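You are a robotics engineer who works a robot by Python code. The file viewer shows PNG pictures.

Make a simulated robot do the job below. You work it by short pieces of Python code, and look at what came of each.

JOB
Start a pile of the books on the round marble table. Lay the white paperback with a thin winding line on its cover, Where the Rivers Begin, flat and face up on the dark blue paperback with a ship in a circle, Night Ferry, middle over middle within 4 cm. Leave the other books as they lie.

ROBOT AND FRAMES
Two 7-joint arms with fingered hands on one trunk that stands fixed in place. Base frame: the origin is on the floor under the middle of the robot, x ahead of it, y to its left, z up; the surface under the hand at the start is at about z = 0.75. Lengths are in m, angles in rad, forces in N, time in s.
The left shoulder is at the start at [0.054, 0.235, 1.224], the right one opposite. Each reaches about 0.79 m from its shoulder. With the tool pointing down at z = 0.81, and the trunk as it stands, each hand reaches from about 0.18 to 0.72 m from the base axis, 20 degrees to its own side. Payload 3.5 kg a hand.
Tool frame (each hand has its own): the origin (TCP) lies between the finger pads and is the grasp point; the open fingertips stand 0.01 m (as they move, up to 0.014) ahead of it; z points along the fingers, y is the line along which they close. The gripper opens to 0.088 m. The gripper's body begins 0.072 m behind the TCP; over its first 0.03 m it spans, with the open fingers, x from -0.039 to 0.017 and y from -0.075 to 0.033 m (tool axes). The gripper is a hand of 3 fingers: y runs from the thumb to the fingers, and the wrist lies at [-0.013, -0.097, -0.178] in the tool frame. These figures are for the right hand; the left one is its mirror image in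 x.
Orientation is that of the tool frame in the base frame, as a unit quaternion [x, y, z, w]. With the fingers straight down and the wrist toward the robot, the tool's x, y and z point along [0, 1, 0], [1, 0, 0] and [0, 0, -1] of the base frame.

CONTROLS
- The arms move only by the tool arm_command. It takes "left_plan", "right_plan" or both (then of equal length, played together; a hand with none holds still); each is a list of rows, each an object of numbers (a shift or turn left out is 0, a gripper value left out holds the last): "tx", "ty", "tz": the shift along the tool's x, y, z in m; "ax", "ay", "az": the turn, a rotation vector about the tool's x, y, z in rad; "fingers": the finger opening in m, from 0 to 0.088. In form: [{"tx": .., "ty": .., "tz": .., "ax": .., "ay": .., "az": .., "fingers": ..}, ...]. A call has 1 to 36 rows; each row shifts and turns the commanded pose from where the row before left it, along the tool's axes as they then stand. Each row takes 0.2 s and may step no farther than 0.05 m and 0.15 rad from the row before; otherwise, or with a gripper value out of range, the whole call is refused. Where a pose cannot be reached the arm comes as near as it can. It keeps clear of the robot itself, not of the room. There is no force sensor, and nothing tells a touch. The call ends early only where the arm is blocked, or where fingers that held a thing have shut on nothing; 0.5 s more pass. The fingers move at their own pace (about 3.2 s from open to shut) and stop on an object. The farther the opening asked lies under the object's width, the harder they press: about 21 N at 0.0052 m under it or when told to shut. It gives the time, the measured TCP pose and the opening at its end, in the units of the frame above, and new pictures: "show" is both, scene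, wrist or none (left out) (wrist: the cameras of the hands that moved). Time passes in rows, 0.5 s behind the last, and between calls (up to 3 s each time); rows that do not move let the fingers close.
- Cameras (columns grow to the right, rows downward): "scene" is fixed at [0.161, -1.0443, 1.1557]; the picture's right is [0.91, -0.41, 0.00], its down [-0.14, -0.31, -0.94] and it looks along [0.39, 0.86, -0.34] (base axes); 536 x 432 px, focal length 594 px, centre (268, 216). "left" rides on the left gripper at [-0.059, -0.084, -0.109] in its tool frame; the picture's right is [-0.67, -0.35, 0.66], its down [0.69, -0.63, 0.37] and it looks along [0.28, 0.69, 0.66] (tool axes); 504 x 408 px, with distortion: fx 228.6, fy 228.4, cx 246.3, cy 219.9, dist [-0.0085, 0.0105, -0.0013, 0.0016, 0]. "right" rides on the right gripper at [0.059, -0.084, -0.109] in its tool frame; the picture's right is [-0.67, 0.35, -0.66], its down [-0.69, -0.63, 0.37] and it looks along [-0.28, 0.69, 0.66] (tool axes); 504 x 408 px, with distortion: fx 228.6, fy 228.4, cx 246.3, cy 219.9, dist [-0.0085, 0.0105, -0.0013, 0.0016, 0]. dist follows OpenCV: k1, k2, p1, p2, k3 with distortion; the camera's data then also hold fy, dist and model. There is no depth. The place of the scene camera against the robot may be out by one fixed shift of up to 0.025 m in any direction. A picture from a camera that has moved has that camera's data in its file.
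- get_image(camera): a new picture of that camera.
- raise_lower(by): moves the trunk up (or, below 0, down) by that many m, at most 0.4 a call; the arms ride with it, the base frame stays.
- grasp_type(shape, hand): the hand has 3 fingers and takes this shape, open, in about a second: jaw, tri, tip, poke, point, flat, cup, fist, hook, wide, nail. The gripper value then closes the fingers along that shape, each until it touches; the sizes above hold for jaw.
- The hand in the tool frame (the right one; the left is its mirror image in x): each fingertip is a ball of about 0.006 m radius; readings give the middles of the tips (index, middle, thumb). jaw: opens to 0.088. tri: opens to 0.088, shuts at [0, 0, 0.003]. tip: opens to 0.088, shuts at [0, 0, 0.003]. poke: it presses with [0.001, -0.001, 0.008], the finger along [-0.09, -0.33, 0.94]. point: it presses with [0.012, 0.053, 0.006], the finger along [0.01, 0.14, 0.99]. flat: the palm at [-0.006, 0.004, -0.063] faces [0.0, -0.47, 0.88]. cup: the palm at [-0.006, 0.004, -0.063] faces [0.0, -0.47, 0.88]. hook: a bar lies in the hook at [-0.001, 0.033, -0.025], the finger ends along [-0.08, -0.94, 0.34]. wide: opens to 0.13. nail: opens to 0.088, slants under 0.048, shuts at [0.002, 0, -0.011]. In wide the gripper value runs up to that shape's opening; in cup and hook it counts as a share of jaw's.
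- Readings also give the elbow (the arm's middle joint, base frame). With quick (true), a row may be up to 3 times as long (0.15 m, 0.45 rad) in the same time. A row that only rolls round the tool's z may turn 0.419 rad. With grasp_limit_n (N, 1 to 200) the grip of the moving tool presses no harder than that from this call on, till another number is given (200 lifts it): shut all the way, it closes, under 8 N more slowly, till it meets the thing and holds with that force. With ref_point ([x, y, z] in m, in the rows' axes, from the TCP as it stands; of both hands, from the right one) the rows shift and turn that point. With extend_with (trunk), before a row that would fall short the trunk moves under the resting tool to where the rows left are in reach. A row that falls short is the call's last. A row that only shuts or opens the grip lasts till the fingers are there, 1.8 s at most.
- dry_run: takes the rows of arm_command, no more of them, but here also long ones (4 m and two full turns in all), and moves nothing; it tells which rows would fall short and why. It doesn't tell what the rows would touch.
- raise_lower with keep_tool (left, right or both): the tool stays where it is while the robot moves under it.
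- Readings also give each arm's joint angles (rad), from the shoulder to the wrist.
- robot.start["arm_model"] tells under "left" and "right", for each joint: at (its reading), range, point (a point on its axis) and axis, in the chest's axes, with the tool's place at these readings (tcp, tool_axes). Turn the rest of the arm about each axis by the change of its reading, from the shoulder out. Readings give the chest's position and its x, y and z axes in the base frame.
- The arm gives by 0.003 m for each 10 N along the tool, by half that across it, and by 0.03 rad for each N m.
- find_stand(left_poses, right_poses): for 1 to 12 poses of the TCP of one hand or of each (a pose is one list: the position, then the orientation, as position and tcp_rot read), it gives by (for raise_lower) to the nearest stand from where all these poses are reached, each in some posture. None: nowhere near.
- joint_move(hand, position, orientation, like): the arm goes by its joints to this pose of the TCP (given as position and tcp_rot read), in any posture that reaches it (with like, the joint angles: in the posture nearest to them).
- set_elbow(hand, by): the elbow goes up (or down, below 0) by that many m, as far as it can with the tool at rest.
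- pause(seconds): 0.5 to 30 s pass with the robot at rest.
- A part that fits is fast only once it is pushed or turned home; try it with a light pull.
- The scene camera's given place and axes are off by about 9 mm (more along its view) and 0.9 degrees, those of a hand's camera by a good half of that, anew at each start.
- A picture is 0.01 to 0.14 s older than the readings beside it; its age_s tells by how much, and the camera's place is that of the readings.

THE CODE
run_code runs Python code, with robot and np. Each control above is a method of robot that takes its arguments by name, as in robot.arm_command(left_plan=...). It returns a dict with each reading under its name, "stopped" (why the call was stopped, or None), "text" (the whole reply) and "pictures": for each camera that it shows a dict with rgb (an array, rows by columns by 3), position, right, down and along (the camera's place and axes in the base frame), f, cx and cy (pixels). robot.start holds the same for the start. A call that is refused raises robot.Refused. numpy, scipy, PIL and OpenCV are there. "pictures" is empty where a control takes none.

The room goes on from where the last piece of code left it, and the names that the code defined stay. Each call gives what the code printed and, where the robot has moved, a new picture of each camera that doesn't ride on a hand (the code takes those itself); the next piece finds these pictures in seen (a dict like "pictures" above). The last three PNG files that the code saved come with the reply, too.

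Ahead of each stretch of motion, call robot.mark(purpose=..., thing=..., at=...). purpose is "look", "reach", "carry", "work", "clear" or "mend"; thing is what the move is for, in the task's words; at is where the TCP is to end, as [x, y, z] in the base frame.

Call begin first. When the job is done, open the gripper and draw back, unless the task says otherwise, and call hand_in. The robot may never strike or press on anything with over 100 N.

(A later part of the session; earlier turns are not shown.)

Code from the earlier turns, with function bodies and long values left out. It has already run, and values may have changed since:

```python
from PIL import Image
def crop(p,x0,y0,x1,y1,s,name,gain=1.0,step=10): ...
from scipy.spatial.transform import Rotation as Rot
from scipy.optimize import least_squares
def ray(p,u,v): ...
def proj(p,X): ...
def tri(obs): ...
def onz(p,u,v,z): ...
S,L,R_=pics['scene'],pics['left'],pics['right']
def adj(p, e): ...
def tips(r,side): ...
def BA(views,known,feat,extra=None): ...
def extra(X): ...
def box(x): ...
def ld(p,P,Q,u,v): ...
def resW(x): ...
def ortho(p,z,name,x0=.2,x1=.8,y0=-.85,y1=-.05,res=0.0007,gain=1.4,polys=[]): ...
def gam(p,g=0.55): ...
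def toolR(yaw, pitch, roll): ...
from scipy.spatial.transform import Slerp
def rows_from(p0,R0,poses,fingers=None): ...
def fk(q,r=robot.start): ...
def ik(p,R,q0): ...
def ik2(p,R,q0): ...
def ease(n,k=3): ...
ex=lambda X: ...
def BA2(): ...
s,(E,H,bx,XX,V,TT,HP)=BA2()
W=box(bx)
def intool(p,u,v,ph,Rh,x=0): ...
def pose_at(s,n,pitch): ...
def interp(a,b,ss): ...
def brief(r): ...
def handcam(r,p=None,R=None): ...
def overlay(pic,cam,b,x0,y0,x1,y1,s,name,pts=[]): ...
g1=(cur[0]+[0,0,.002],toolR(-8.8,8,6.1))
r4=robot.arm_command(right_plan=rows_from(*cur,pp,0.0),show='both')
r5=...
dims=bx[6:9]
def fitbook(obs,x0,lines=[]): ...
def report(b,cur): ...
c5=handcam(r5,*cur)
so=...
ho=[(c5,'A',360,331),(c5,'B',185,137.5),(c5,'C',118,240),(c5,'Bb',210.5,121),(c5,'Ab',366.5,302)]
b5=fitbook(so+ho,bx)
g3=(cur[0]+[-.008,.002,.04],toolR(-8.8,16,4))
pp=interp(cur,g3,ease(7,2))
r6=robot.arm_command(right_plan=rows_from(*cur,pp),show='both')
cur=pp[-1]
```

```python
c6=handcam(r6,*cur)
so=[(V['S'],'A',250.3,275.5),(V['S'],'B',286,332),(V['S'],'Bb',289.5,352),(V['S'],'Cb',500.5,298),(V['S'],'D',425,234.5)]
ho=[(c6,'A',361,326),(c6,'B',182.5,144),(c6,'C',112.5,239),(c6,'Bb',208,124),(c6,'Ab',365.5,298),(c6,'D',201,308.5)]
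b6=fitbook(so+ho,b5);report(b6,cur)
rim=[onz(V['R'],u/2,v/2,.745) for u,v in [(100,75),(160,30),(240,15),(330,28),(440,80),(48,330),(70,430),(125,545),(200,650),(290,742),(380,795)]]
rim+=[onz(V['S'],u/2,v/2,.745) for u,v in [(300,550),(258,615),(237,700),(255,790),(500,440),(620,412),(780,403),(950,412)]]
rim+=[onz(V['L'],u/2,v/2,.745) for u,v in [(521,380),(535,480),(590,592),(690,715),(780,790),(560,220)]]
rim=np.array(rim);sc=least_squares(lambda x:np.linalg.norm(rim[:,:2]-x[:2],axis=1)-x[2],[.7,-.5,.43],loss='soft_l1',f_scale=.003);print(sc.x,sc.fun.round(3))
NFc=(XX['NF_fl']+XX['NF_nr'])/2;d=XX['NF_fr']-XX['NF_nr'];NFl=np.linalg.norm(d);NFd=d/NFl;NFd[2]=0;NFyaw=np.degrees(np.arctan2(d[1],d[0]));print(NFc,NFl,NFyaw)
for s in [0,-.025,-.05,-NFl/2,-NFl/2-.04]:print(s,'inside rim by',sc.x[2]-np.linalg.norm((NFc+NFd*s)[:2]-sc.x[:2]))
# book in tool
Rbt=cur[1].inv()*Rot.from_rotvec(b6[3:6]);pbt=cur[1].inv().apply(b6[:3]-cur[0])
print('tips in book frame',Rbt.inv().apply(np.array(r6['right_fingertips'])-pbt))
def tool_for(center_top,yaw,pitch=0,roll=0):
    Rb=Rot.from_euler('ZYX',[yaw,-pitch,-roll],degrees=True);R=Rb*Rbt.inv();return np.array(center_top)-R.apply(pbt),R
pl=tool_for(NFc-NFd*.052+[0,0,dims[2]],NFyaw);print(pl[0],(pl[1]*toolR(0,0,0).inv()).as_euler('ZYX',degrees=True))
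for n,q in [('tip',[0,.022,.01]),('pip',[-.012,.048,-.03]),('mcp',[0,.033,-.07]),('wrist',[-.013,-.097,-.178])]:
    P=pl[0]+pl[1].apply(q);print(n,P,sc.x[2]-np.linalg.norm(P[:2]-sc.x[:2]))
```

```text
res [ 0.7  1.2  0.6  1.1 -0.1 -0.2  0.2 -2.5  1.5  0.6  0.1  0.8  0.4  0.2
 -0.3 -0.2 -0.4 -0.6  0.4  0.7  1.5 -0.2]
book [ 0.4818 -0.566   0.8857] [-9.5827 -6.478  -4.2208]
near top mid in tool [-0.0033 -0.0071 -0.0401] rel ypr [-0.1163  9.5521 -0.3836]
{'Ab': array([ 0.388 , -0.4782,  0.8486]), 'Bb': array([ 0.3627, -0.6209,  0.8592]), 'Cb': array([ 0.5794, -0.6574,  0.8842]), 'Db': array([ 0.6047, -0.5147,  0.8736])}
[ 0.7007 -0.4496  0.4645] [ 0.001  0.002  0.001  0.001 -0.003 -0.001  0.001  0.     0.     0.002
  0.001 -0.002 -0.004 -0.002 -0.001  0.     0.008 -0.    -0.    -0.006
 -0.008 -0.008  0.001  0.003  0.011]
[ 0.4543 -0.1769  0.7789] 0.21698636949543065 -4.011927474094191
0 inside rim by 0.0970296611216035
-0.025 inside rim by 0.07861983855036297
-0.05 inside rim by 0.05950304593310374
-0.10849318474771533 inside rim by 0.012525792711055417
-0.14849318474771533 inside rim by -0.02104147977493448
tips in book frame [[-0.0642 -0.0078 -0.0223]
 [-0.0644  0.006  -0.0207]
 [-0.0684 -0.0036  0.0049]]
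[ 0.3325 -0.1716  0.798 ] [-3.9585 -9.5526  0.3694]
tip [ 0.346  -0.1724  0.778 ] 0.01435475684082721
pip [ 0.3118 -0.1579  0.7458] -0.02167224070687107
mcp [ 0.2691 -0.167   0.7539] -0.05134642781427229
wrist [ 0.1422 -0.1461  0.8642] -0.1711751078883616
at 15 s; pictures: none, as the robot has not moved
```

```python
hov=tool_for(NFc-NFd*.057+[0,0,dims[2]+.025],NFyaw,pitch=1)
ss=ease(18,6)
pp=interp(cur,hov,ss)
pp=[(np.r_[p[:2],cur[0][2]+(hov[0][2]-cur[0][2])*s**7],R) for (p,R),s in zip(pp,ss)]
for p,R in pp[9:]:print(p,p+R.apply([0,.04,-.01]))
fin=tool_for(NFc-NFd*.057+[0,0,dims[2]],NFyaw)
d=robot.dry_run(right_plan=rows_from(*cur,pp+[fin,(fin[0]-NFd*.065,toolR(NFyaw,0,0)),(fin[0]-NFd*.065+[0,0,.02],toolR(NFyaw,-10,0)),(fin[0]+[0,0,.02],toolR(NFyaw,-10,0)),(fin[0]+[-.05,-.08,.10],toolR(NFyaw,-10,0))]))['text'];print(d)
if 'every row is in reach' in d:
    robot.mark(purpose='carry',thing='white paperback Where the Rivers Begin',at=hov[0].tolist())
    r7=robot.arm_command(right_plan=rows_from(*cur,pp),show='both');cur=pp[-1];brief(r7)
    b7=np.r_[cur[0]+cur[1].apply(pbt),(cur[1]*Rbt).as_rotvec(),dims]
    Tt=cur[0]+cur[1].apply(r7['right_fingertips'])
    NFb=np.r_[NFc,0,0,np.radians(NFyaw),NFl,.134,.0287]
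    overlay(r7['pictures']['scene'],V['S'],box(b7),60,170,320,320,5,'a.png',Tt)
    overlay(r7['pictures']['right'],handcam(r7,*cur),box(NFb),70,70,420,380,3,'b.png')
    overlay(robot.get_image(camera='left')['pictures']['left'],V['L'],box(b7),340,220,504,408,4,'c.png')
```

```text
[ 0.3631 -0.3323  0.8764] [ 0.362  -0.3332  0.8352]
[ 0.3559 -0.3001  0.8745] [ 0.3546 -0.3007  0.8333]
[ 0.3488 -0.2679  0.8703] [ 0.3473 -0.2683  0.8291]
[ 0.3428 -0.2403  0.8636] [ 0.3409 -0.2404  0.8224]
[ 0.3377 -0.2173  0.8547] [ 0.3356 -0.2172  0.8135]
[ 0.3336 -0.1989  0.8444] [ 0.3314 -0.1987  0.8033]
[ 0.3306 -0.1851  0.8344] [ 0.3282 -0.1848  0.7932]
[ 0.3285 -0.1759  0.8263] [ 0.3261 -0.1755  0.7851]
[ 0.3275 -0.1713  0.8218] [ 0.325  -0.1708  0.7807]
right hand would fall short: row 23 (row 23: joint 4 at its end (1 is at the shoulder); short by 0.035 m and 0.0 rad; the last pose is in reach with the trunk moved by 0.05 m; with extend_with the robot looks for a place from which the rows are in reach)
right fingertips at the last pose, as now bent (base frame): [[0.274, -0.256, 0.875], [0.275, -0.242, 0.875], [0.279, -0.251, 0.902]]
at 15 s; pictures: scene
```

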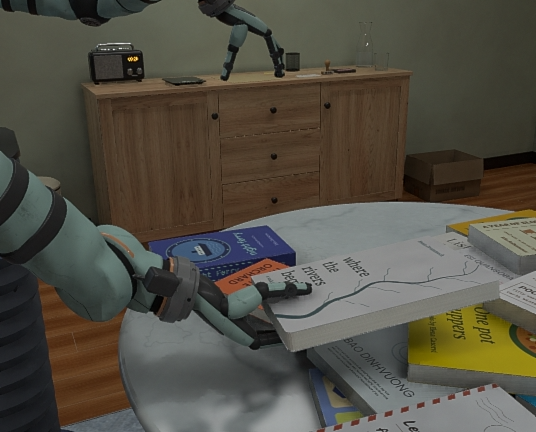

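```python
robot.mark(purpose='carry',thing='white paperback Where the Rivers Begin',at=hov[0].tolist())
r7=robot.arm_command(right_plan=rows_from(*cur,pp),show='both');cur=pp[-1];brief(r7);print(cur[0],cur[1].as_quat())
b7=np.r_[cur[0]+cur[1].apply(pbt),(cur[1]*Rbt).as_rotvec(),dims]
Tt=cur[0]+cur[1].apply(r7['right_fingertips'])
NFb=np.r_[NFc,0,0,np.radians(NFyaw),NFl,.134,.0287]
overlay(r7['pictures']['scene'],V['S'],box(b7),60,170,320,320,5,'a.png',Tt)
overlay(r7['pictures']['right'],handcam(r7,*cur),box(NFb),70,70,420,380,3,'b.png')
L7=robot.get_image(camera='left')['pictures']['left']
overlay(L7,V['L'],box(b7),340,220,504,408,4,'c.png')
```

```text
{'stopped': None, 'time': 19.0, 'right_position': [0.3273, -0.1704, 0.8206], 'right_tcp_rot': [0.435, -0.469, 0.563, -0.524], 'right_finger_gap': 0.0193, 'right_fingertips': [[0.0047, 0.0226, 0.0019], [-0.0091, 0.021, 0.002], [0.0003, -0.0049, 0.0023]], 'right_joint angles': [-0.028, 0.623, -1.101, 2.035, -0.552, -1.422, -1.183]}
[ 0.3275 -0.1713  0.8218] [ 0.4345 -0.4686  0.5606 -0.5266]
at 19 s; pictures: scene, a.png, b.png, c.png
```

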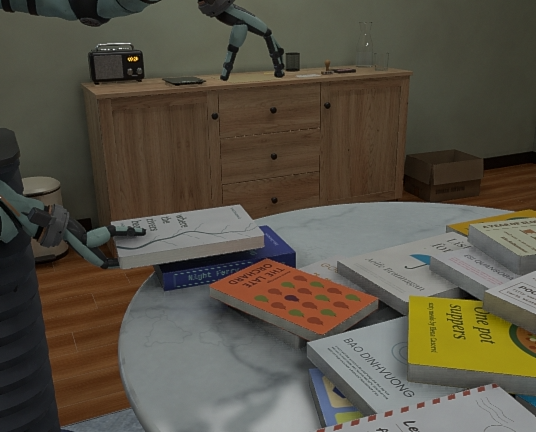

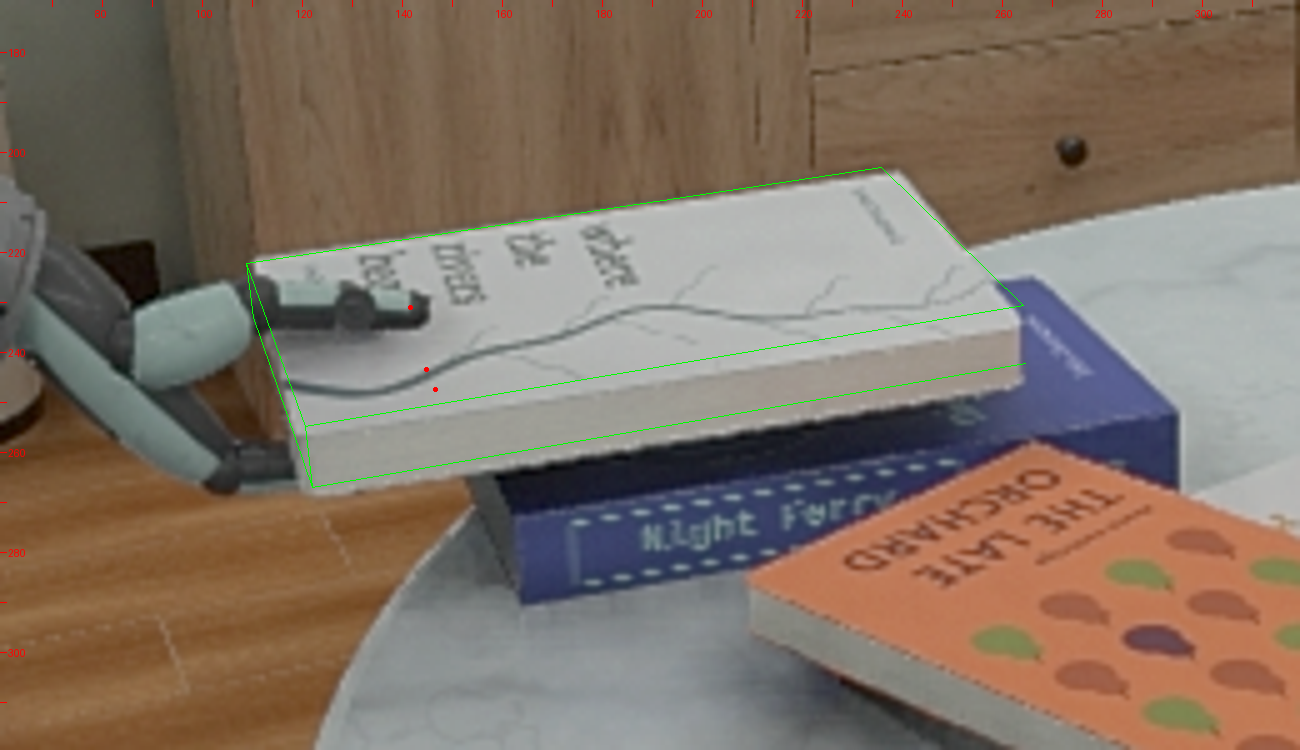

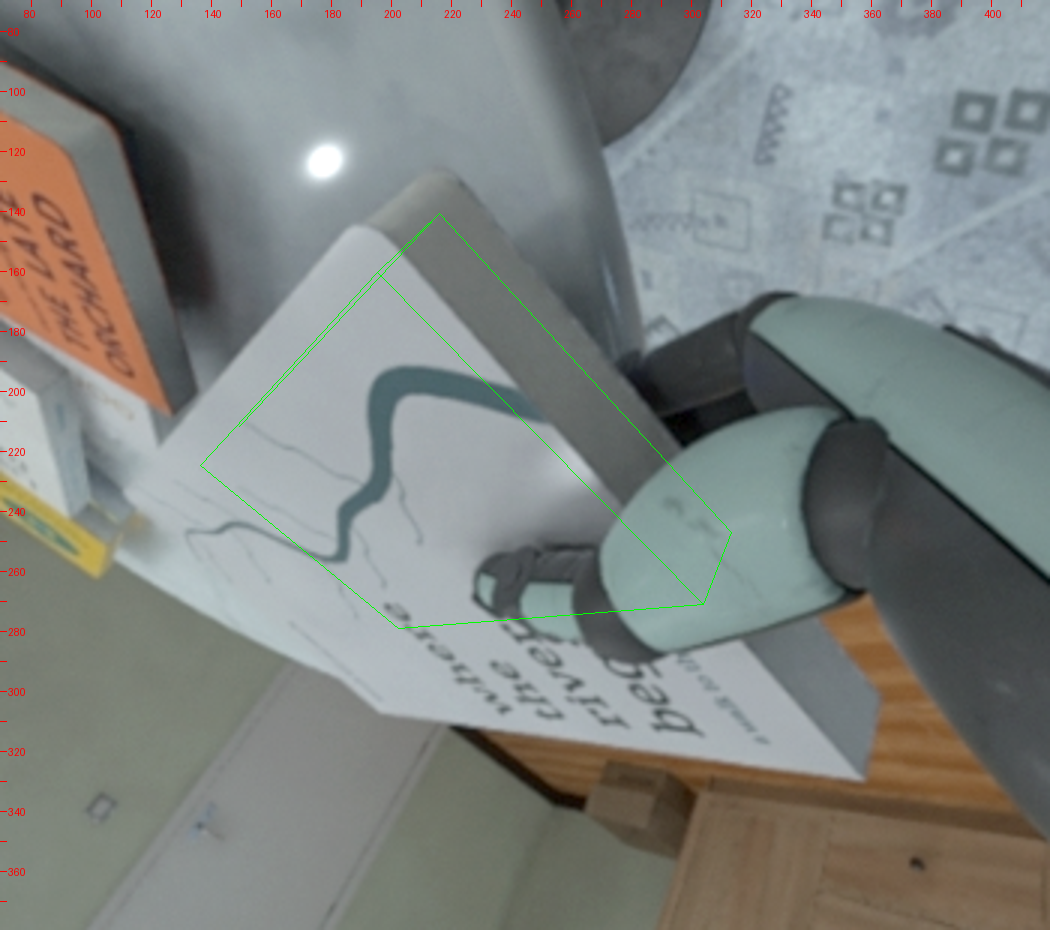

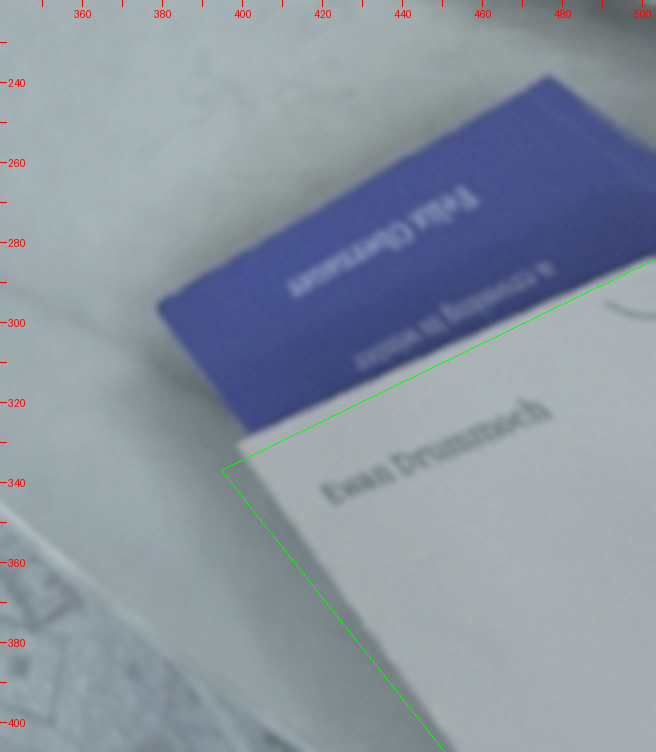

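```python
c7=handcam(r7,*cur)
so=[(V['S'],'A',110,221),(V['S'],'B',119.5,256),(V['S'],'Bb',120.5,268.5),(V['S'],'C',264.3,234.3),(V['S'],'Cb',264.5,246),(V['S'],'D',239,203.8),(V['L'],'D',398.3,330)]
ho=[(c7,'A',357.5,329),(c7,'B',188,141),(c7,'C',111,235),(c7,'Bb',215,122),(c7,'Ab',363,302),(c7,'D',196,307)]
b7=fitbook(so+ho,b7);report(b7,cur)
report(fitbook(so,b7),cur)
print('tips along NF from near face',(Tt-NFc)@NFd+NFl/2, 'book centre',(b7[:3]-NFc)@NFd,(b7[:3]-NFc)@np.cross([0,0,1],NFd))
print(proj(c7,XX['OR_b']),proj(c7,XX['OR_a']))
```

```text
res [ 0.7 -0.2 -0.1  0.3  0.4 -0.1  0.4 -0.4  0.5 -0.7 -0.3 -0.4  0.1  1.5
 -0.2  0.5  1.4  0.2 -0.7 -1.5 -0.7 -0.4 -0.2 -0.   2.2 -0.6]
book [ 0.3979 -0.1761  0.8228] [-5.9588 -0.8742  1.5265]
near top mid in tool [-0.0039 -0.0067 -0.0394] rel ypr [-2.0918  9.6587  0.7814]
{'Ab': array([ 0.2958, -0.092 ,  0.8036]), 'Bb': array([ 0.2808, -0.2364,  0.7997]), 'Cb': array([ 0.5007, -0.2594,  0.8031]), 'Db': array([ 0.5157, -0.1149,  0.807 ])}
res [ 1.1 -0.2 -0.5  0.2  0.  -0.2  0.2  0.1  0.3 -0.2  0.2 -0.   0.1  0.7]
book [ 0.3981 -0.1757  0.8222] [-6.4341 -0.8347  1.4777]
near top mid in tool [-0.0053 -0.0061 -0.0393] rel ypr [-2.5744  9.6916  0.6444]
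{'Ab': array([ 0.2967, -0.0906,  0.803 ]), 'Bb': array([ 0.2805, -0.235 ,  0.7993]), 'Cb': array([ 0.5002, -0.2598,  0.8025]), 'Db': array([ 0.5164, -0.1154,  0.8062])}
tips along NF from near face [-0.0123 -0.0126 -0.017 ] book centre -0.05632175096357113 -0.0031585297828642914
[[ 93.7763 119.384 ]] [[127.7406 207.4454]]
at 19 s; pictures: none, as the robot has not moved
```

```python
Rbt=cur[1].inv()*Rot.from_rotvec(b7[3:6]);pbt=cur[1].inv().apply(b7[:3]-cur[0])
fin=tool_for(NFc-NFd*.056+[0,0,dims[2]],NFyaw)
yawR=Rot.from_euler('z',NFyaw,degrees=True)
down=lambda deg:yawR*Rot.from_euler('y',deg,degrees=True)*yawR.inv()
fin=(fin[0]+[0,0,.0003],down(1.5)*fin[1])
pp=interp(cur,fin,[.12,.35,.6,.8,.93,1])
robot.mark(purpose='carry',thing='white paperback Where the Rivers Begin',at=fin[0].tolist())
r8=robot.arm_command(right_plan=rows_from(*cur,pp),show='both');cur=pp[-1];brief(r8);print(cur[0],cur[1].as_quat())
b8=np.r_[NFc-NFd*.056+[0,0,dims[2]],0,0,np.radians(NFyaw),dims]
overlay(r8['pictures']['scene'],V['S'],box(b8),60,170,320,320,5,'a.png')
```

```text
{'stopped': None, 'time': 20.6, 'right_position': [0.3276, -0.1714, 0.7979], 'right_tcp_rot': [0.459, -0.467, 0.547, -0.522], 'right_finger_gap': 0.0193, 'right_fingertips': [[0.0047, 0.0226, 0.0019], [-0.0091, 0.021, 0.002], [0.0003, -0.0049, 0.0023]], 'right_joint angles': [-0.009, 0.637, -1.117, 1.984, -0.534, -1.37, -1.189]}
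[ 0.3279 -0.1705  0.7988] [ 0.4606 -0.4661  0.5473 -0.5207]
at 21 s; pictures: scene, a.png
```

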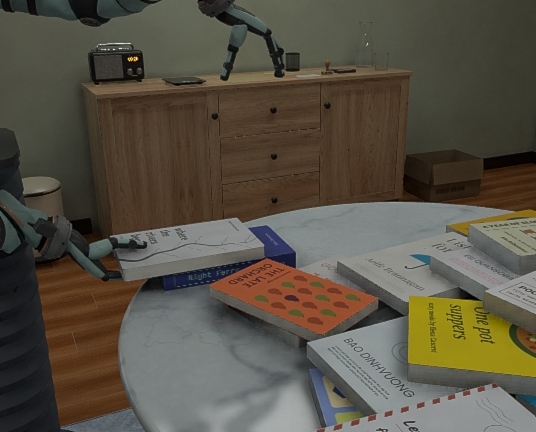

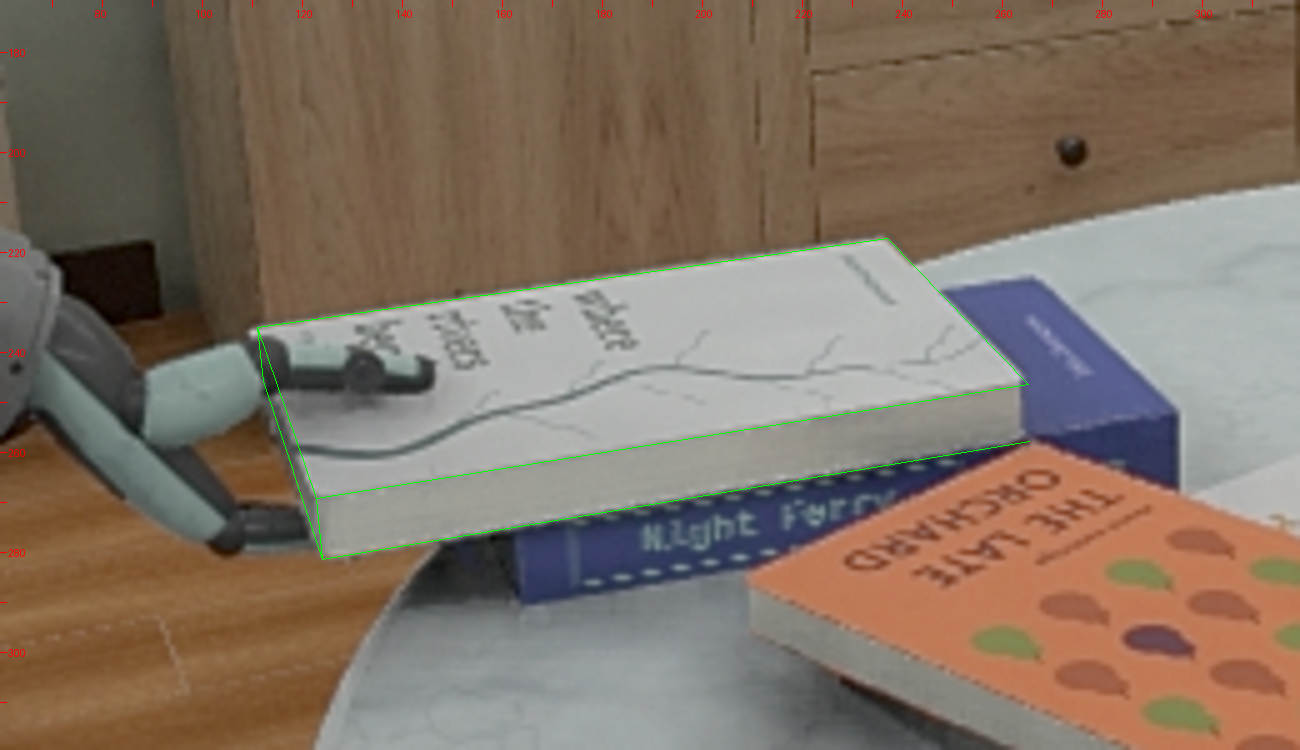

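```python
Rl=toolR(NFyaw,0,0);P=cur[0].copy();up=np.array([0,0,1.])
sl=Slerp([0,1],Rot.concatenate([cur[1],Rl]))
pp=[cur,cur,(P,sl(.15)),(P-NFd*.003,sl(.45)),(P-NFd*.014-up*.002,sl(.8)),(P-NFd*.032-up*.003,Rl),(P-NFd*.05-up*.003,Rl),(P-NFd*.062-up*.001,Rl),(P-NFd*.066+up*.008,Rl),(P-NFd*.064+up*.017,Rl),(P-NFd*.060+up*.0195,Rl)]
d=robot.dry_run(right_plan=rows_from(*cur,pp))['text'];print(d)
if 'every row is in reach' in d:
    robot.mark(purpose='clear',thing='white paperback Where the Rivers Begin',at=pp[-1][0].tolist())
    r9=robot.arm_command(right_plan=rows_from(*cur,pp,.045),show='both');cur=pp[-1];brief(r9);print(cur[0],cur[1].as_quat())
    Tt=cur[0]+cur[1].apply(r9['right_fingertips']);print(Tt,(Tt-NFc)@NFd,(Tt-NFc)@np.cross(up,NFd))
    overlay(r9['pictures']['scene'],V['S'],box(b8),40,190,300,330,5,'a.png',Tt)
    overlay(r9['pictures']['right'],handcam(r9,*cur),box(b8),70,100,380,380,3,'b.png',Tt)
```

```text
every row is in reach
right fingertips at the last pose, as now bent (base frame): [[0.269, -0.171, 0.795], [0.27, -0.157, 0.795], [0.269, -0.166, 0.822]]
{'stopped': None, 'time': 24.2, 'right_position': [0.2672, -0.1661, 0.8182], 'right_tcp_rot': [-0.481, 0.518, -0.518, 0.481], 'right_finger_gap': 0.045, 'right_fingertips': [[0.0051, 0.0287, 0.0033], [-0.0091, 0.0283, 0.0028], [-0.0005, -0.0293, 0.0021]], 'right_joint angles': [-0.164, 0.641, -1.117, 2.192, -0.424, -1.508, -1.29]}
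[ 0.2681 -0.1663  0.8183] [-0.4822  0.5172 -0.5172  0.4822]
[[ 0.271  -0.1717  0.7896]
 [ 0.2715 -0.1575  0.79  ]
 [ 0.2702 -0.166   0.8476]] [-0.1832 -0.1837 -0.1844] [-0.0076  0.0066 -0.002 ]
at 24 s; pictures: scene, a.png, b.png
```

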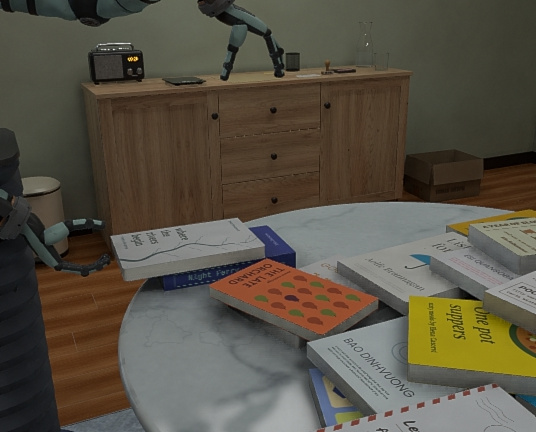

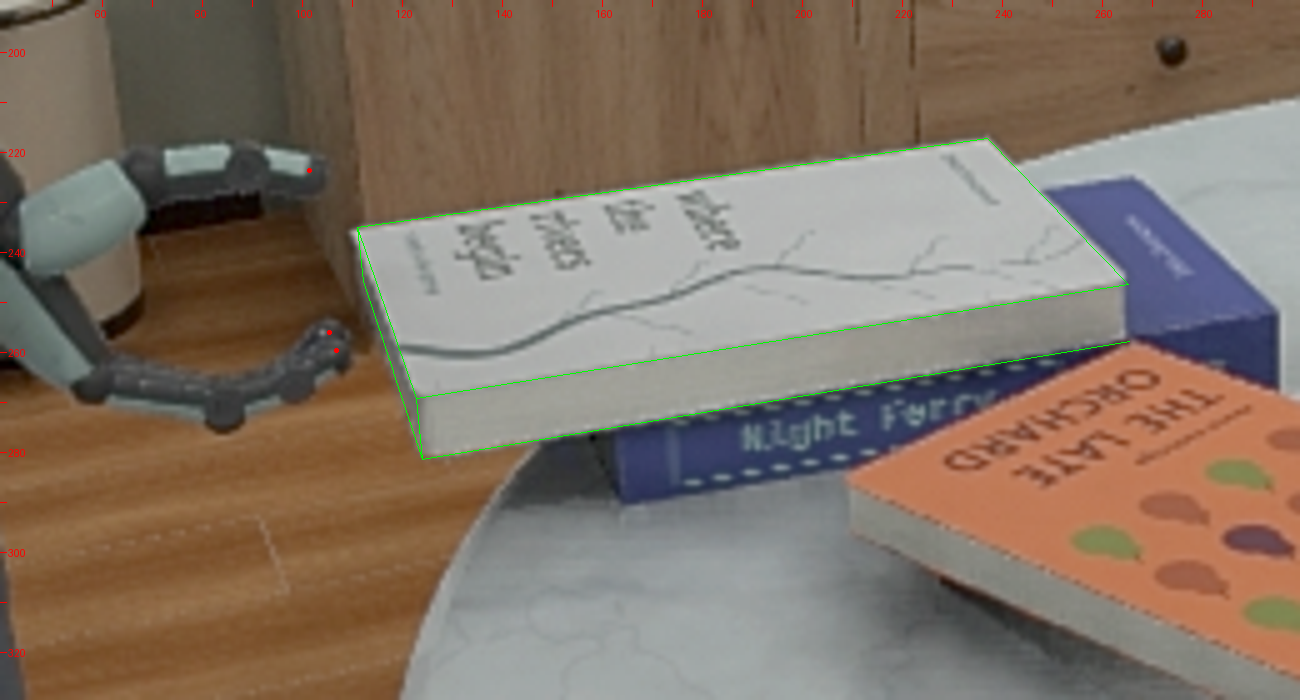

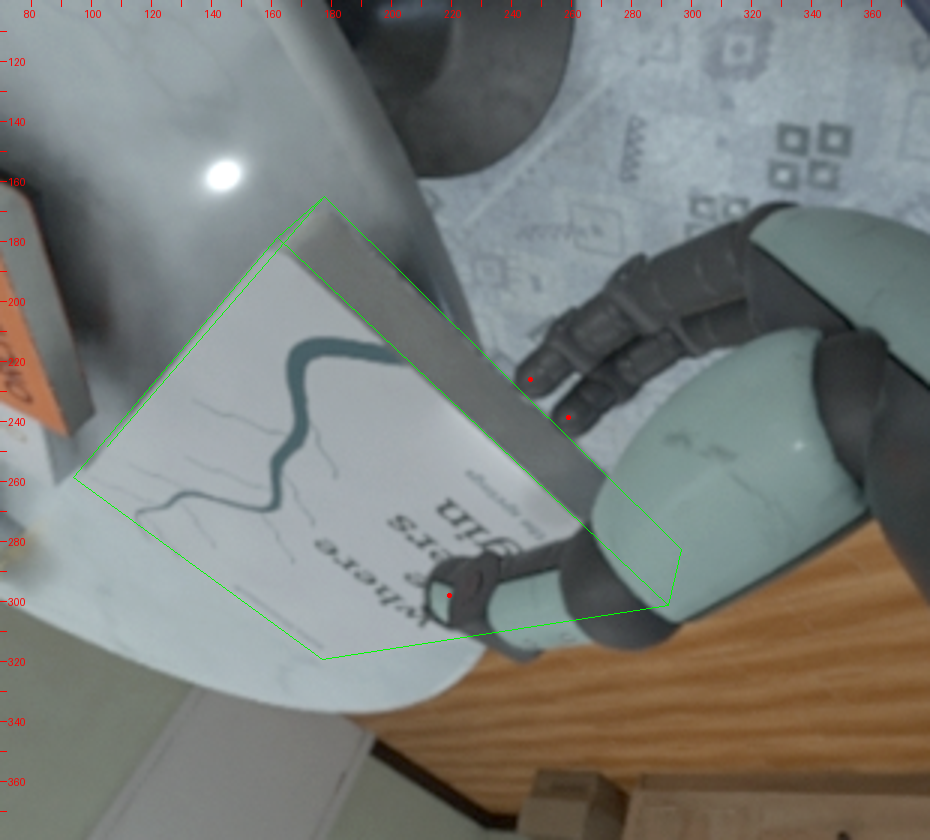

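```python
g=(cur[0]+NFd*.064+np.cross(up,NFd)*.001,Rl)
pp=interp(cur,g,ease(9,2))
robot.mark(purpose='work',thing='white paperback Where the Rivers Begin',at=g[0].tolist())
r10=robot.arm_command(right_plan=rows_from(*cur,pp),show='both');cur=pp[-1];brief(r10)
bF=np.r_[NFc+[0,0,dims[2]],0,0,np.radians(NFyaw),dims]
overlay(r10['pictures']['scene'],V['S'],box(bF),60,190,320,330,5,'a.png')
overlay(r10['pictures']['right'],handcam(r10,*cur),box(bF),70,100,380,380,3,'b.png')
g=(cur[0]+[-.075,-.07,.03],Rl)
ret=interp(cur,g,ease(8,3))
ret=[(cur[0]+(g[0]-cur[0])*np.array([1-(1-s)**1.5,s**1.6,s]),Rl) for s in ease(8,3)]
print(robot.dry_run(right_plan=rows_from(*cur,ret))['text'])
```

```text
{'stopped': None, 'time': 26.4, 'right_position': [0.33, -0.17, 0.8177], 'right_tcp_rot': [-0.481, 0.519, -0.518, 0.481], 'right_finger_gap': 0.045, 'right_fingertips': [[0.0051, 0.0287, 0.0033], [-0.0086, 0.0292, 0.0033], [-0.0005, -0.0293, 0.0021]], 'right_joint angles': [-0.021, 0.625, -1.03, 2.133, -0.251, -1.48, -1.351]}
every row is in reach
right fingertips at the last pose, as now bent (base frame): [[0.258, -0.245, 0.818], [0.259, -0.231, 0.818], [0.258, -0.24, 0.876]]
at 26 s; pictures: scene, a.png, b.png
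```

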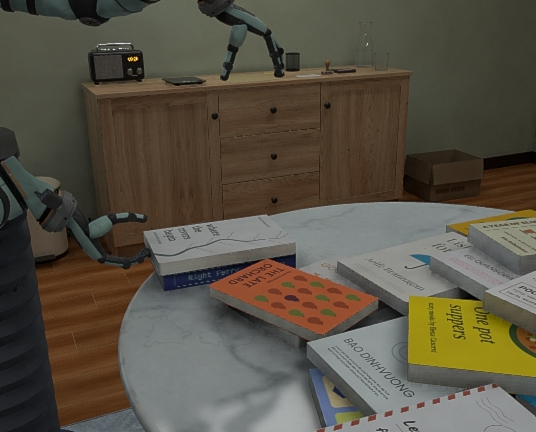

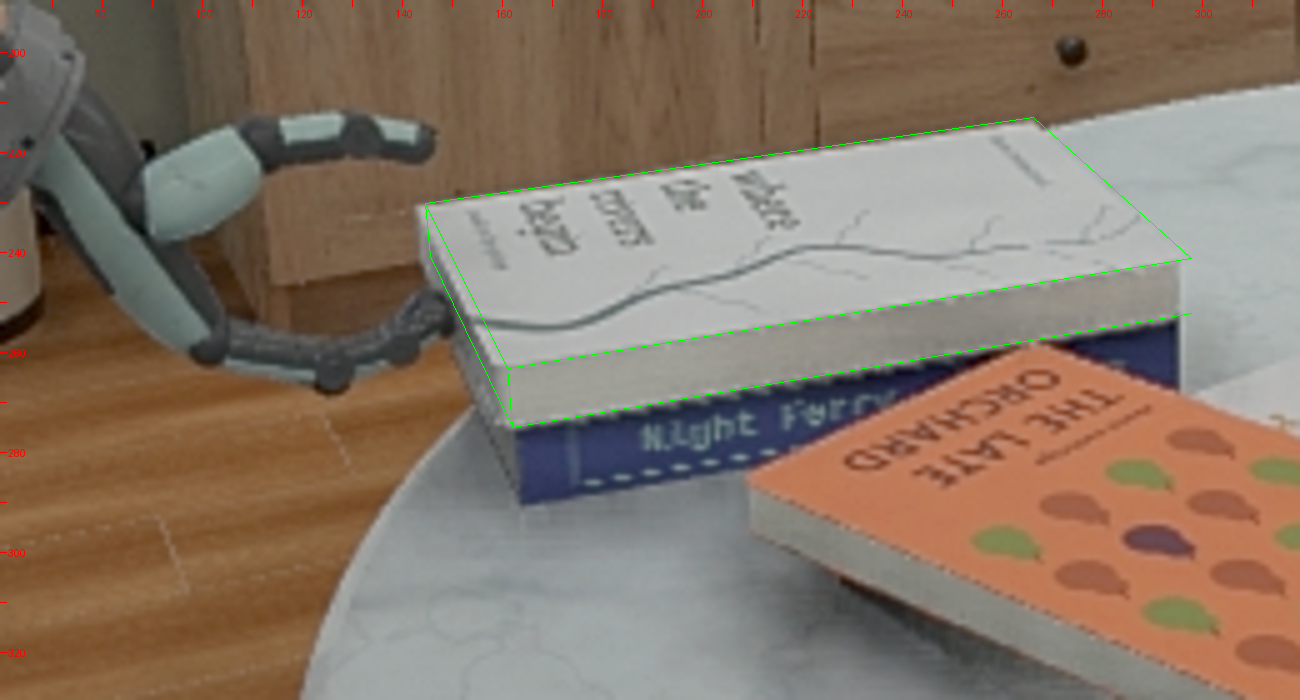

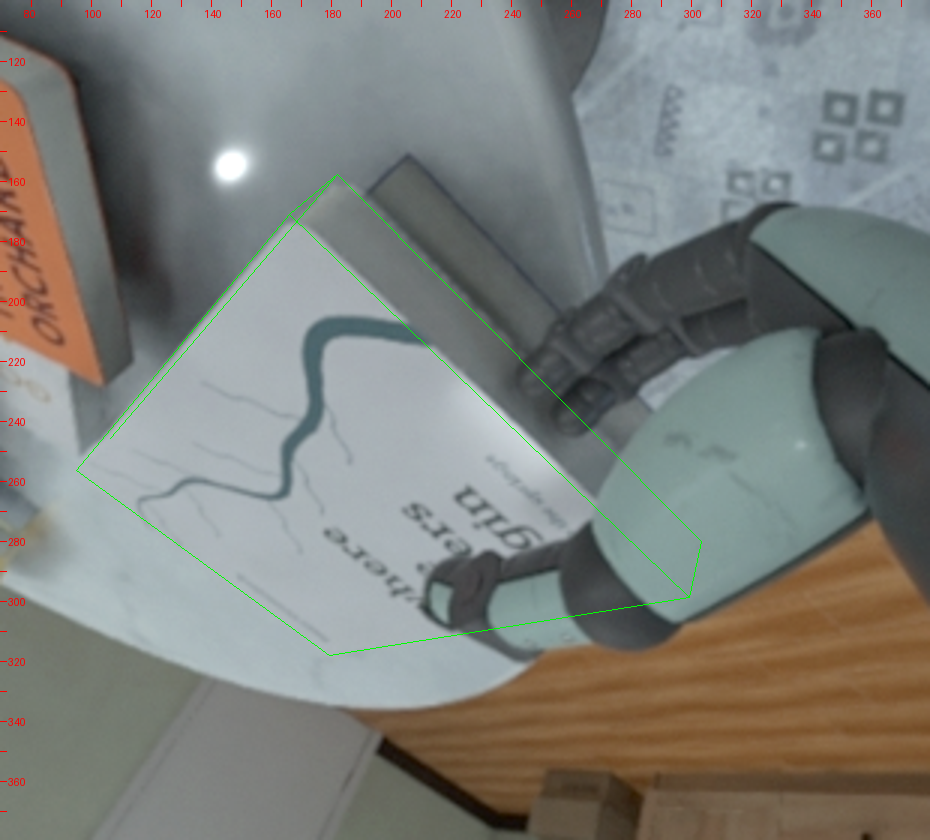

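```python
g2=np.array([.24,-.29,.858])
ret2=[(cur[0]+(g2-cur[0])*np.array([1-(1-s)**1.5,s**1.6,s]),Rl) for s in ease(9,3)]
d=robot.dry_run(right_plan=rows_from(*cur,ret2))['text'];print(d)
if 'every row is in reach' in d:ret=ret2
robot.mark(purpose='clear',thing='white paperback Where the Rivers Begin',at=ret[-1][0].tolist())
r11=robot.arm_command(right_plan=rows_from(*cur,ret,[.045]*2+[.088]*(len(ret)-2)),show='both');cur=ret[-1];brief(r11)
Sf=r11['pictures']['scene']
Image.fromarray(np.hstack([gam(S,.7)['rgb'],gam(Sf,.7)['rgb']])[190:]).resize((1608,363),Image.LANCZOS).save('a.png')
overlay(Sf,V['S'],box(bF),110,190,330,310,5,'b.png')
overlay(robot.get_image(camera='left')['pictures']['left'],V['L'],box(bF),280,0,504,408,2,'c.png')
bE=fitbook([(V['S'],'A',142.3,230.3),(V['S'],'B',158.5,263.3),(V['S'],'Bb',159.3,275.3),(V['S'],'C',296,241.5),(V['S'],'D',265,213.7)],bF)
print('offset',bE[:3]-bF[:3],Rot.from_rotvec(bE[3:6]).as_euler('ZYX',degrees=True))
```

```text
every row is in reach
right fingertips at the last pose, as now bent (base frame): [[0.241, -0.295, 0.828], [0.242, -0.281, 0.828], [0.241, -0.29, 0.886]]
{'stopped': None, 'time': 29.1, 'right_position': [0.2384, -0.2881, 0.8563], 'right_tcp_rot': [-0.481, 0.518, -0.518, 0.481], 'right_finger_gap': 0.0861, 'right_fingertips': [[0.0047, 0.0487, 0.0027], [-0.0093, 0.0489, 0.0036], [0.0003, -0.0501, 0.0007]], 'right_joint angles': [-0.339, 1.133, -0.981, 2.414, -0.475, -1.325, -1.094]}
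res [ 0.1  0.1 -0.1 -0.   0.1 -0.1  0.1  0.1 -0.2 -0.1]
offset [-0.0044 -0.0031  0.0013] [-4.1975  0.1278 -0.2042]
at 29 s; pictures: scene, a.png, b.png, c.png
```

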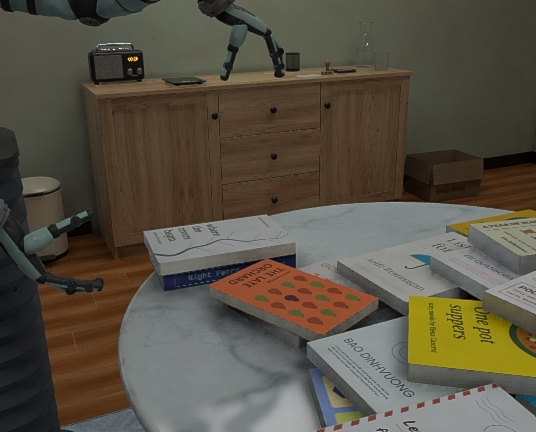

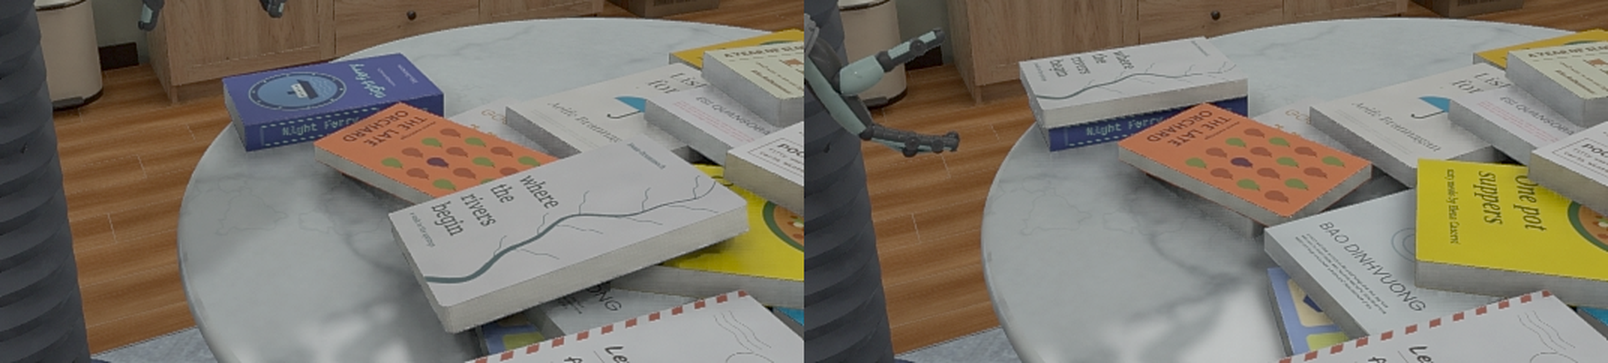

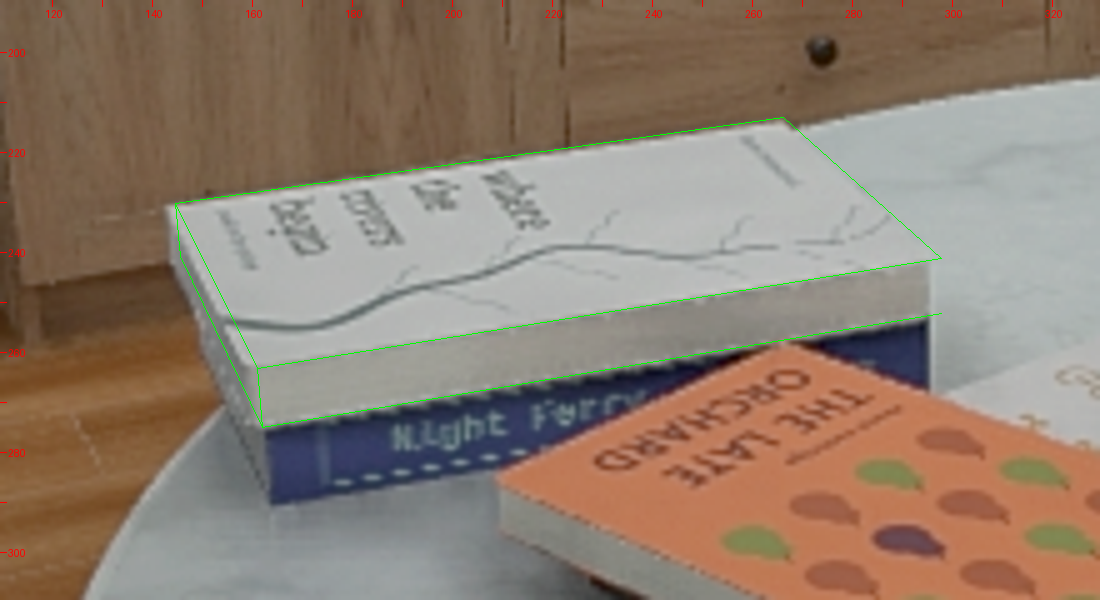

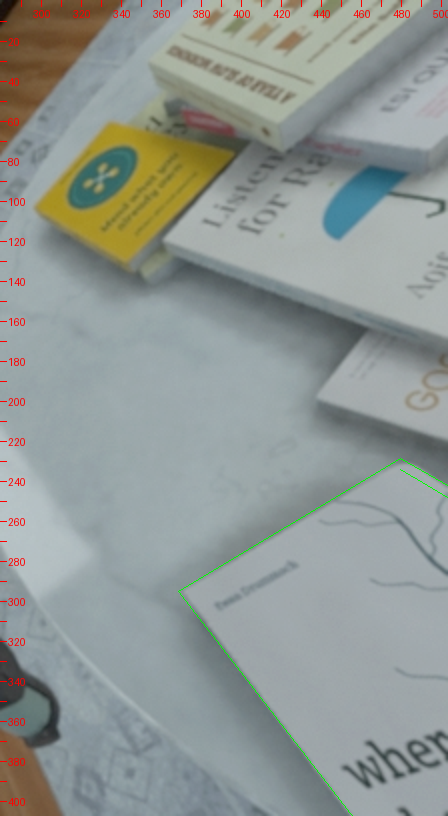

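Request:
hand_in()

```text
Handed in.
```

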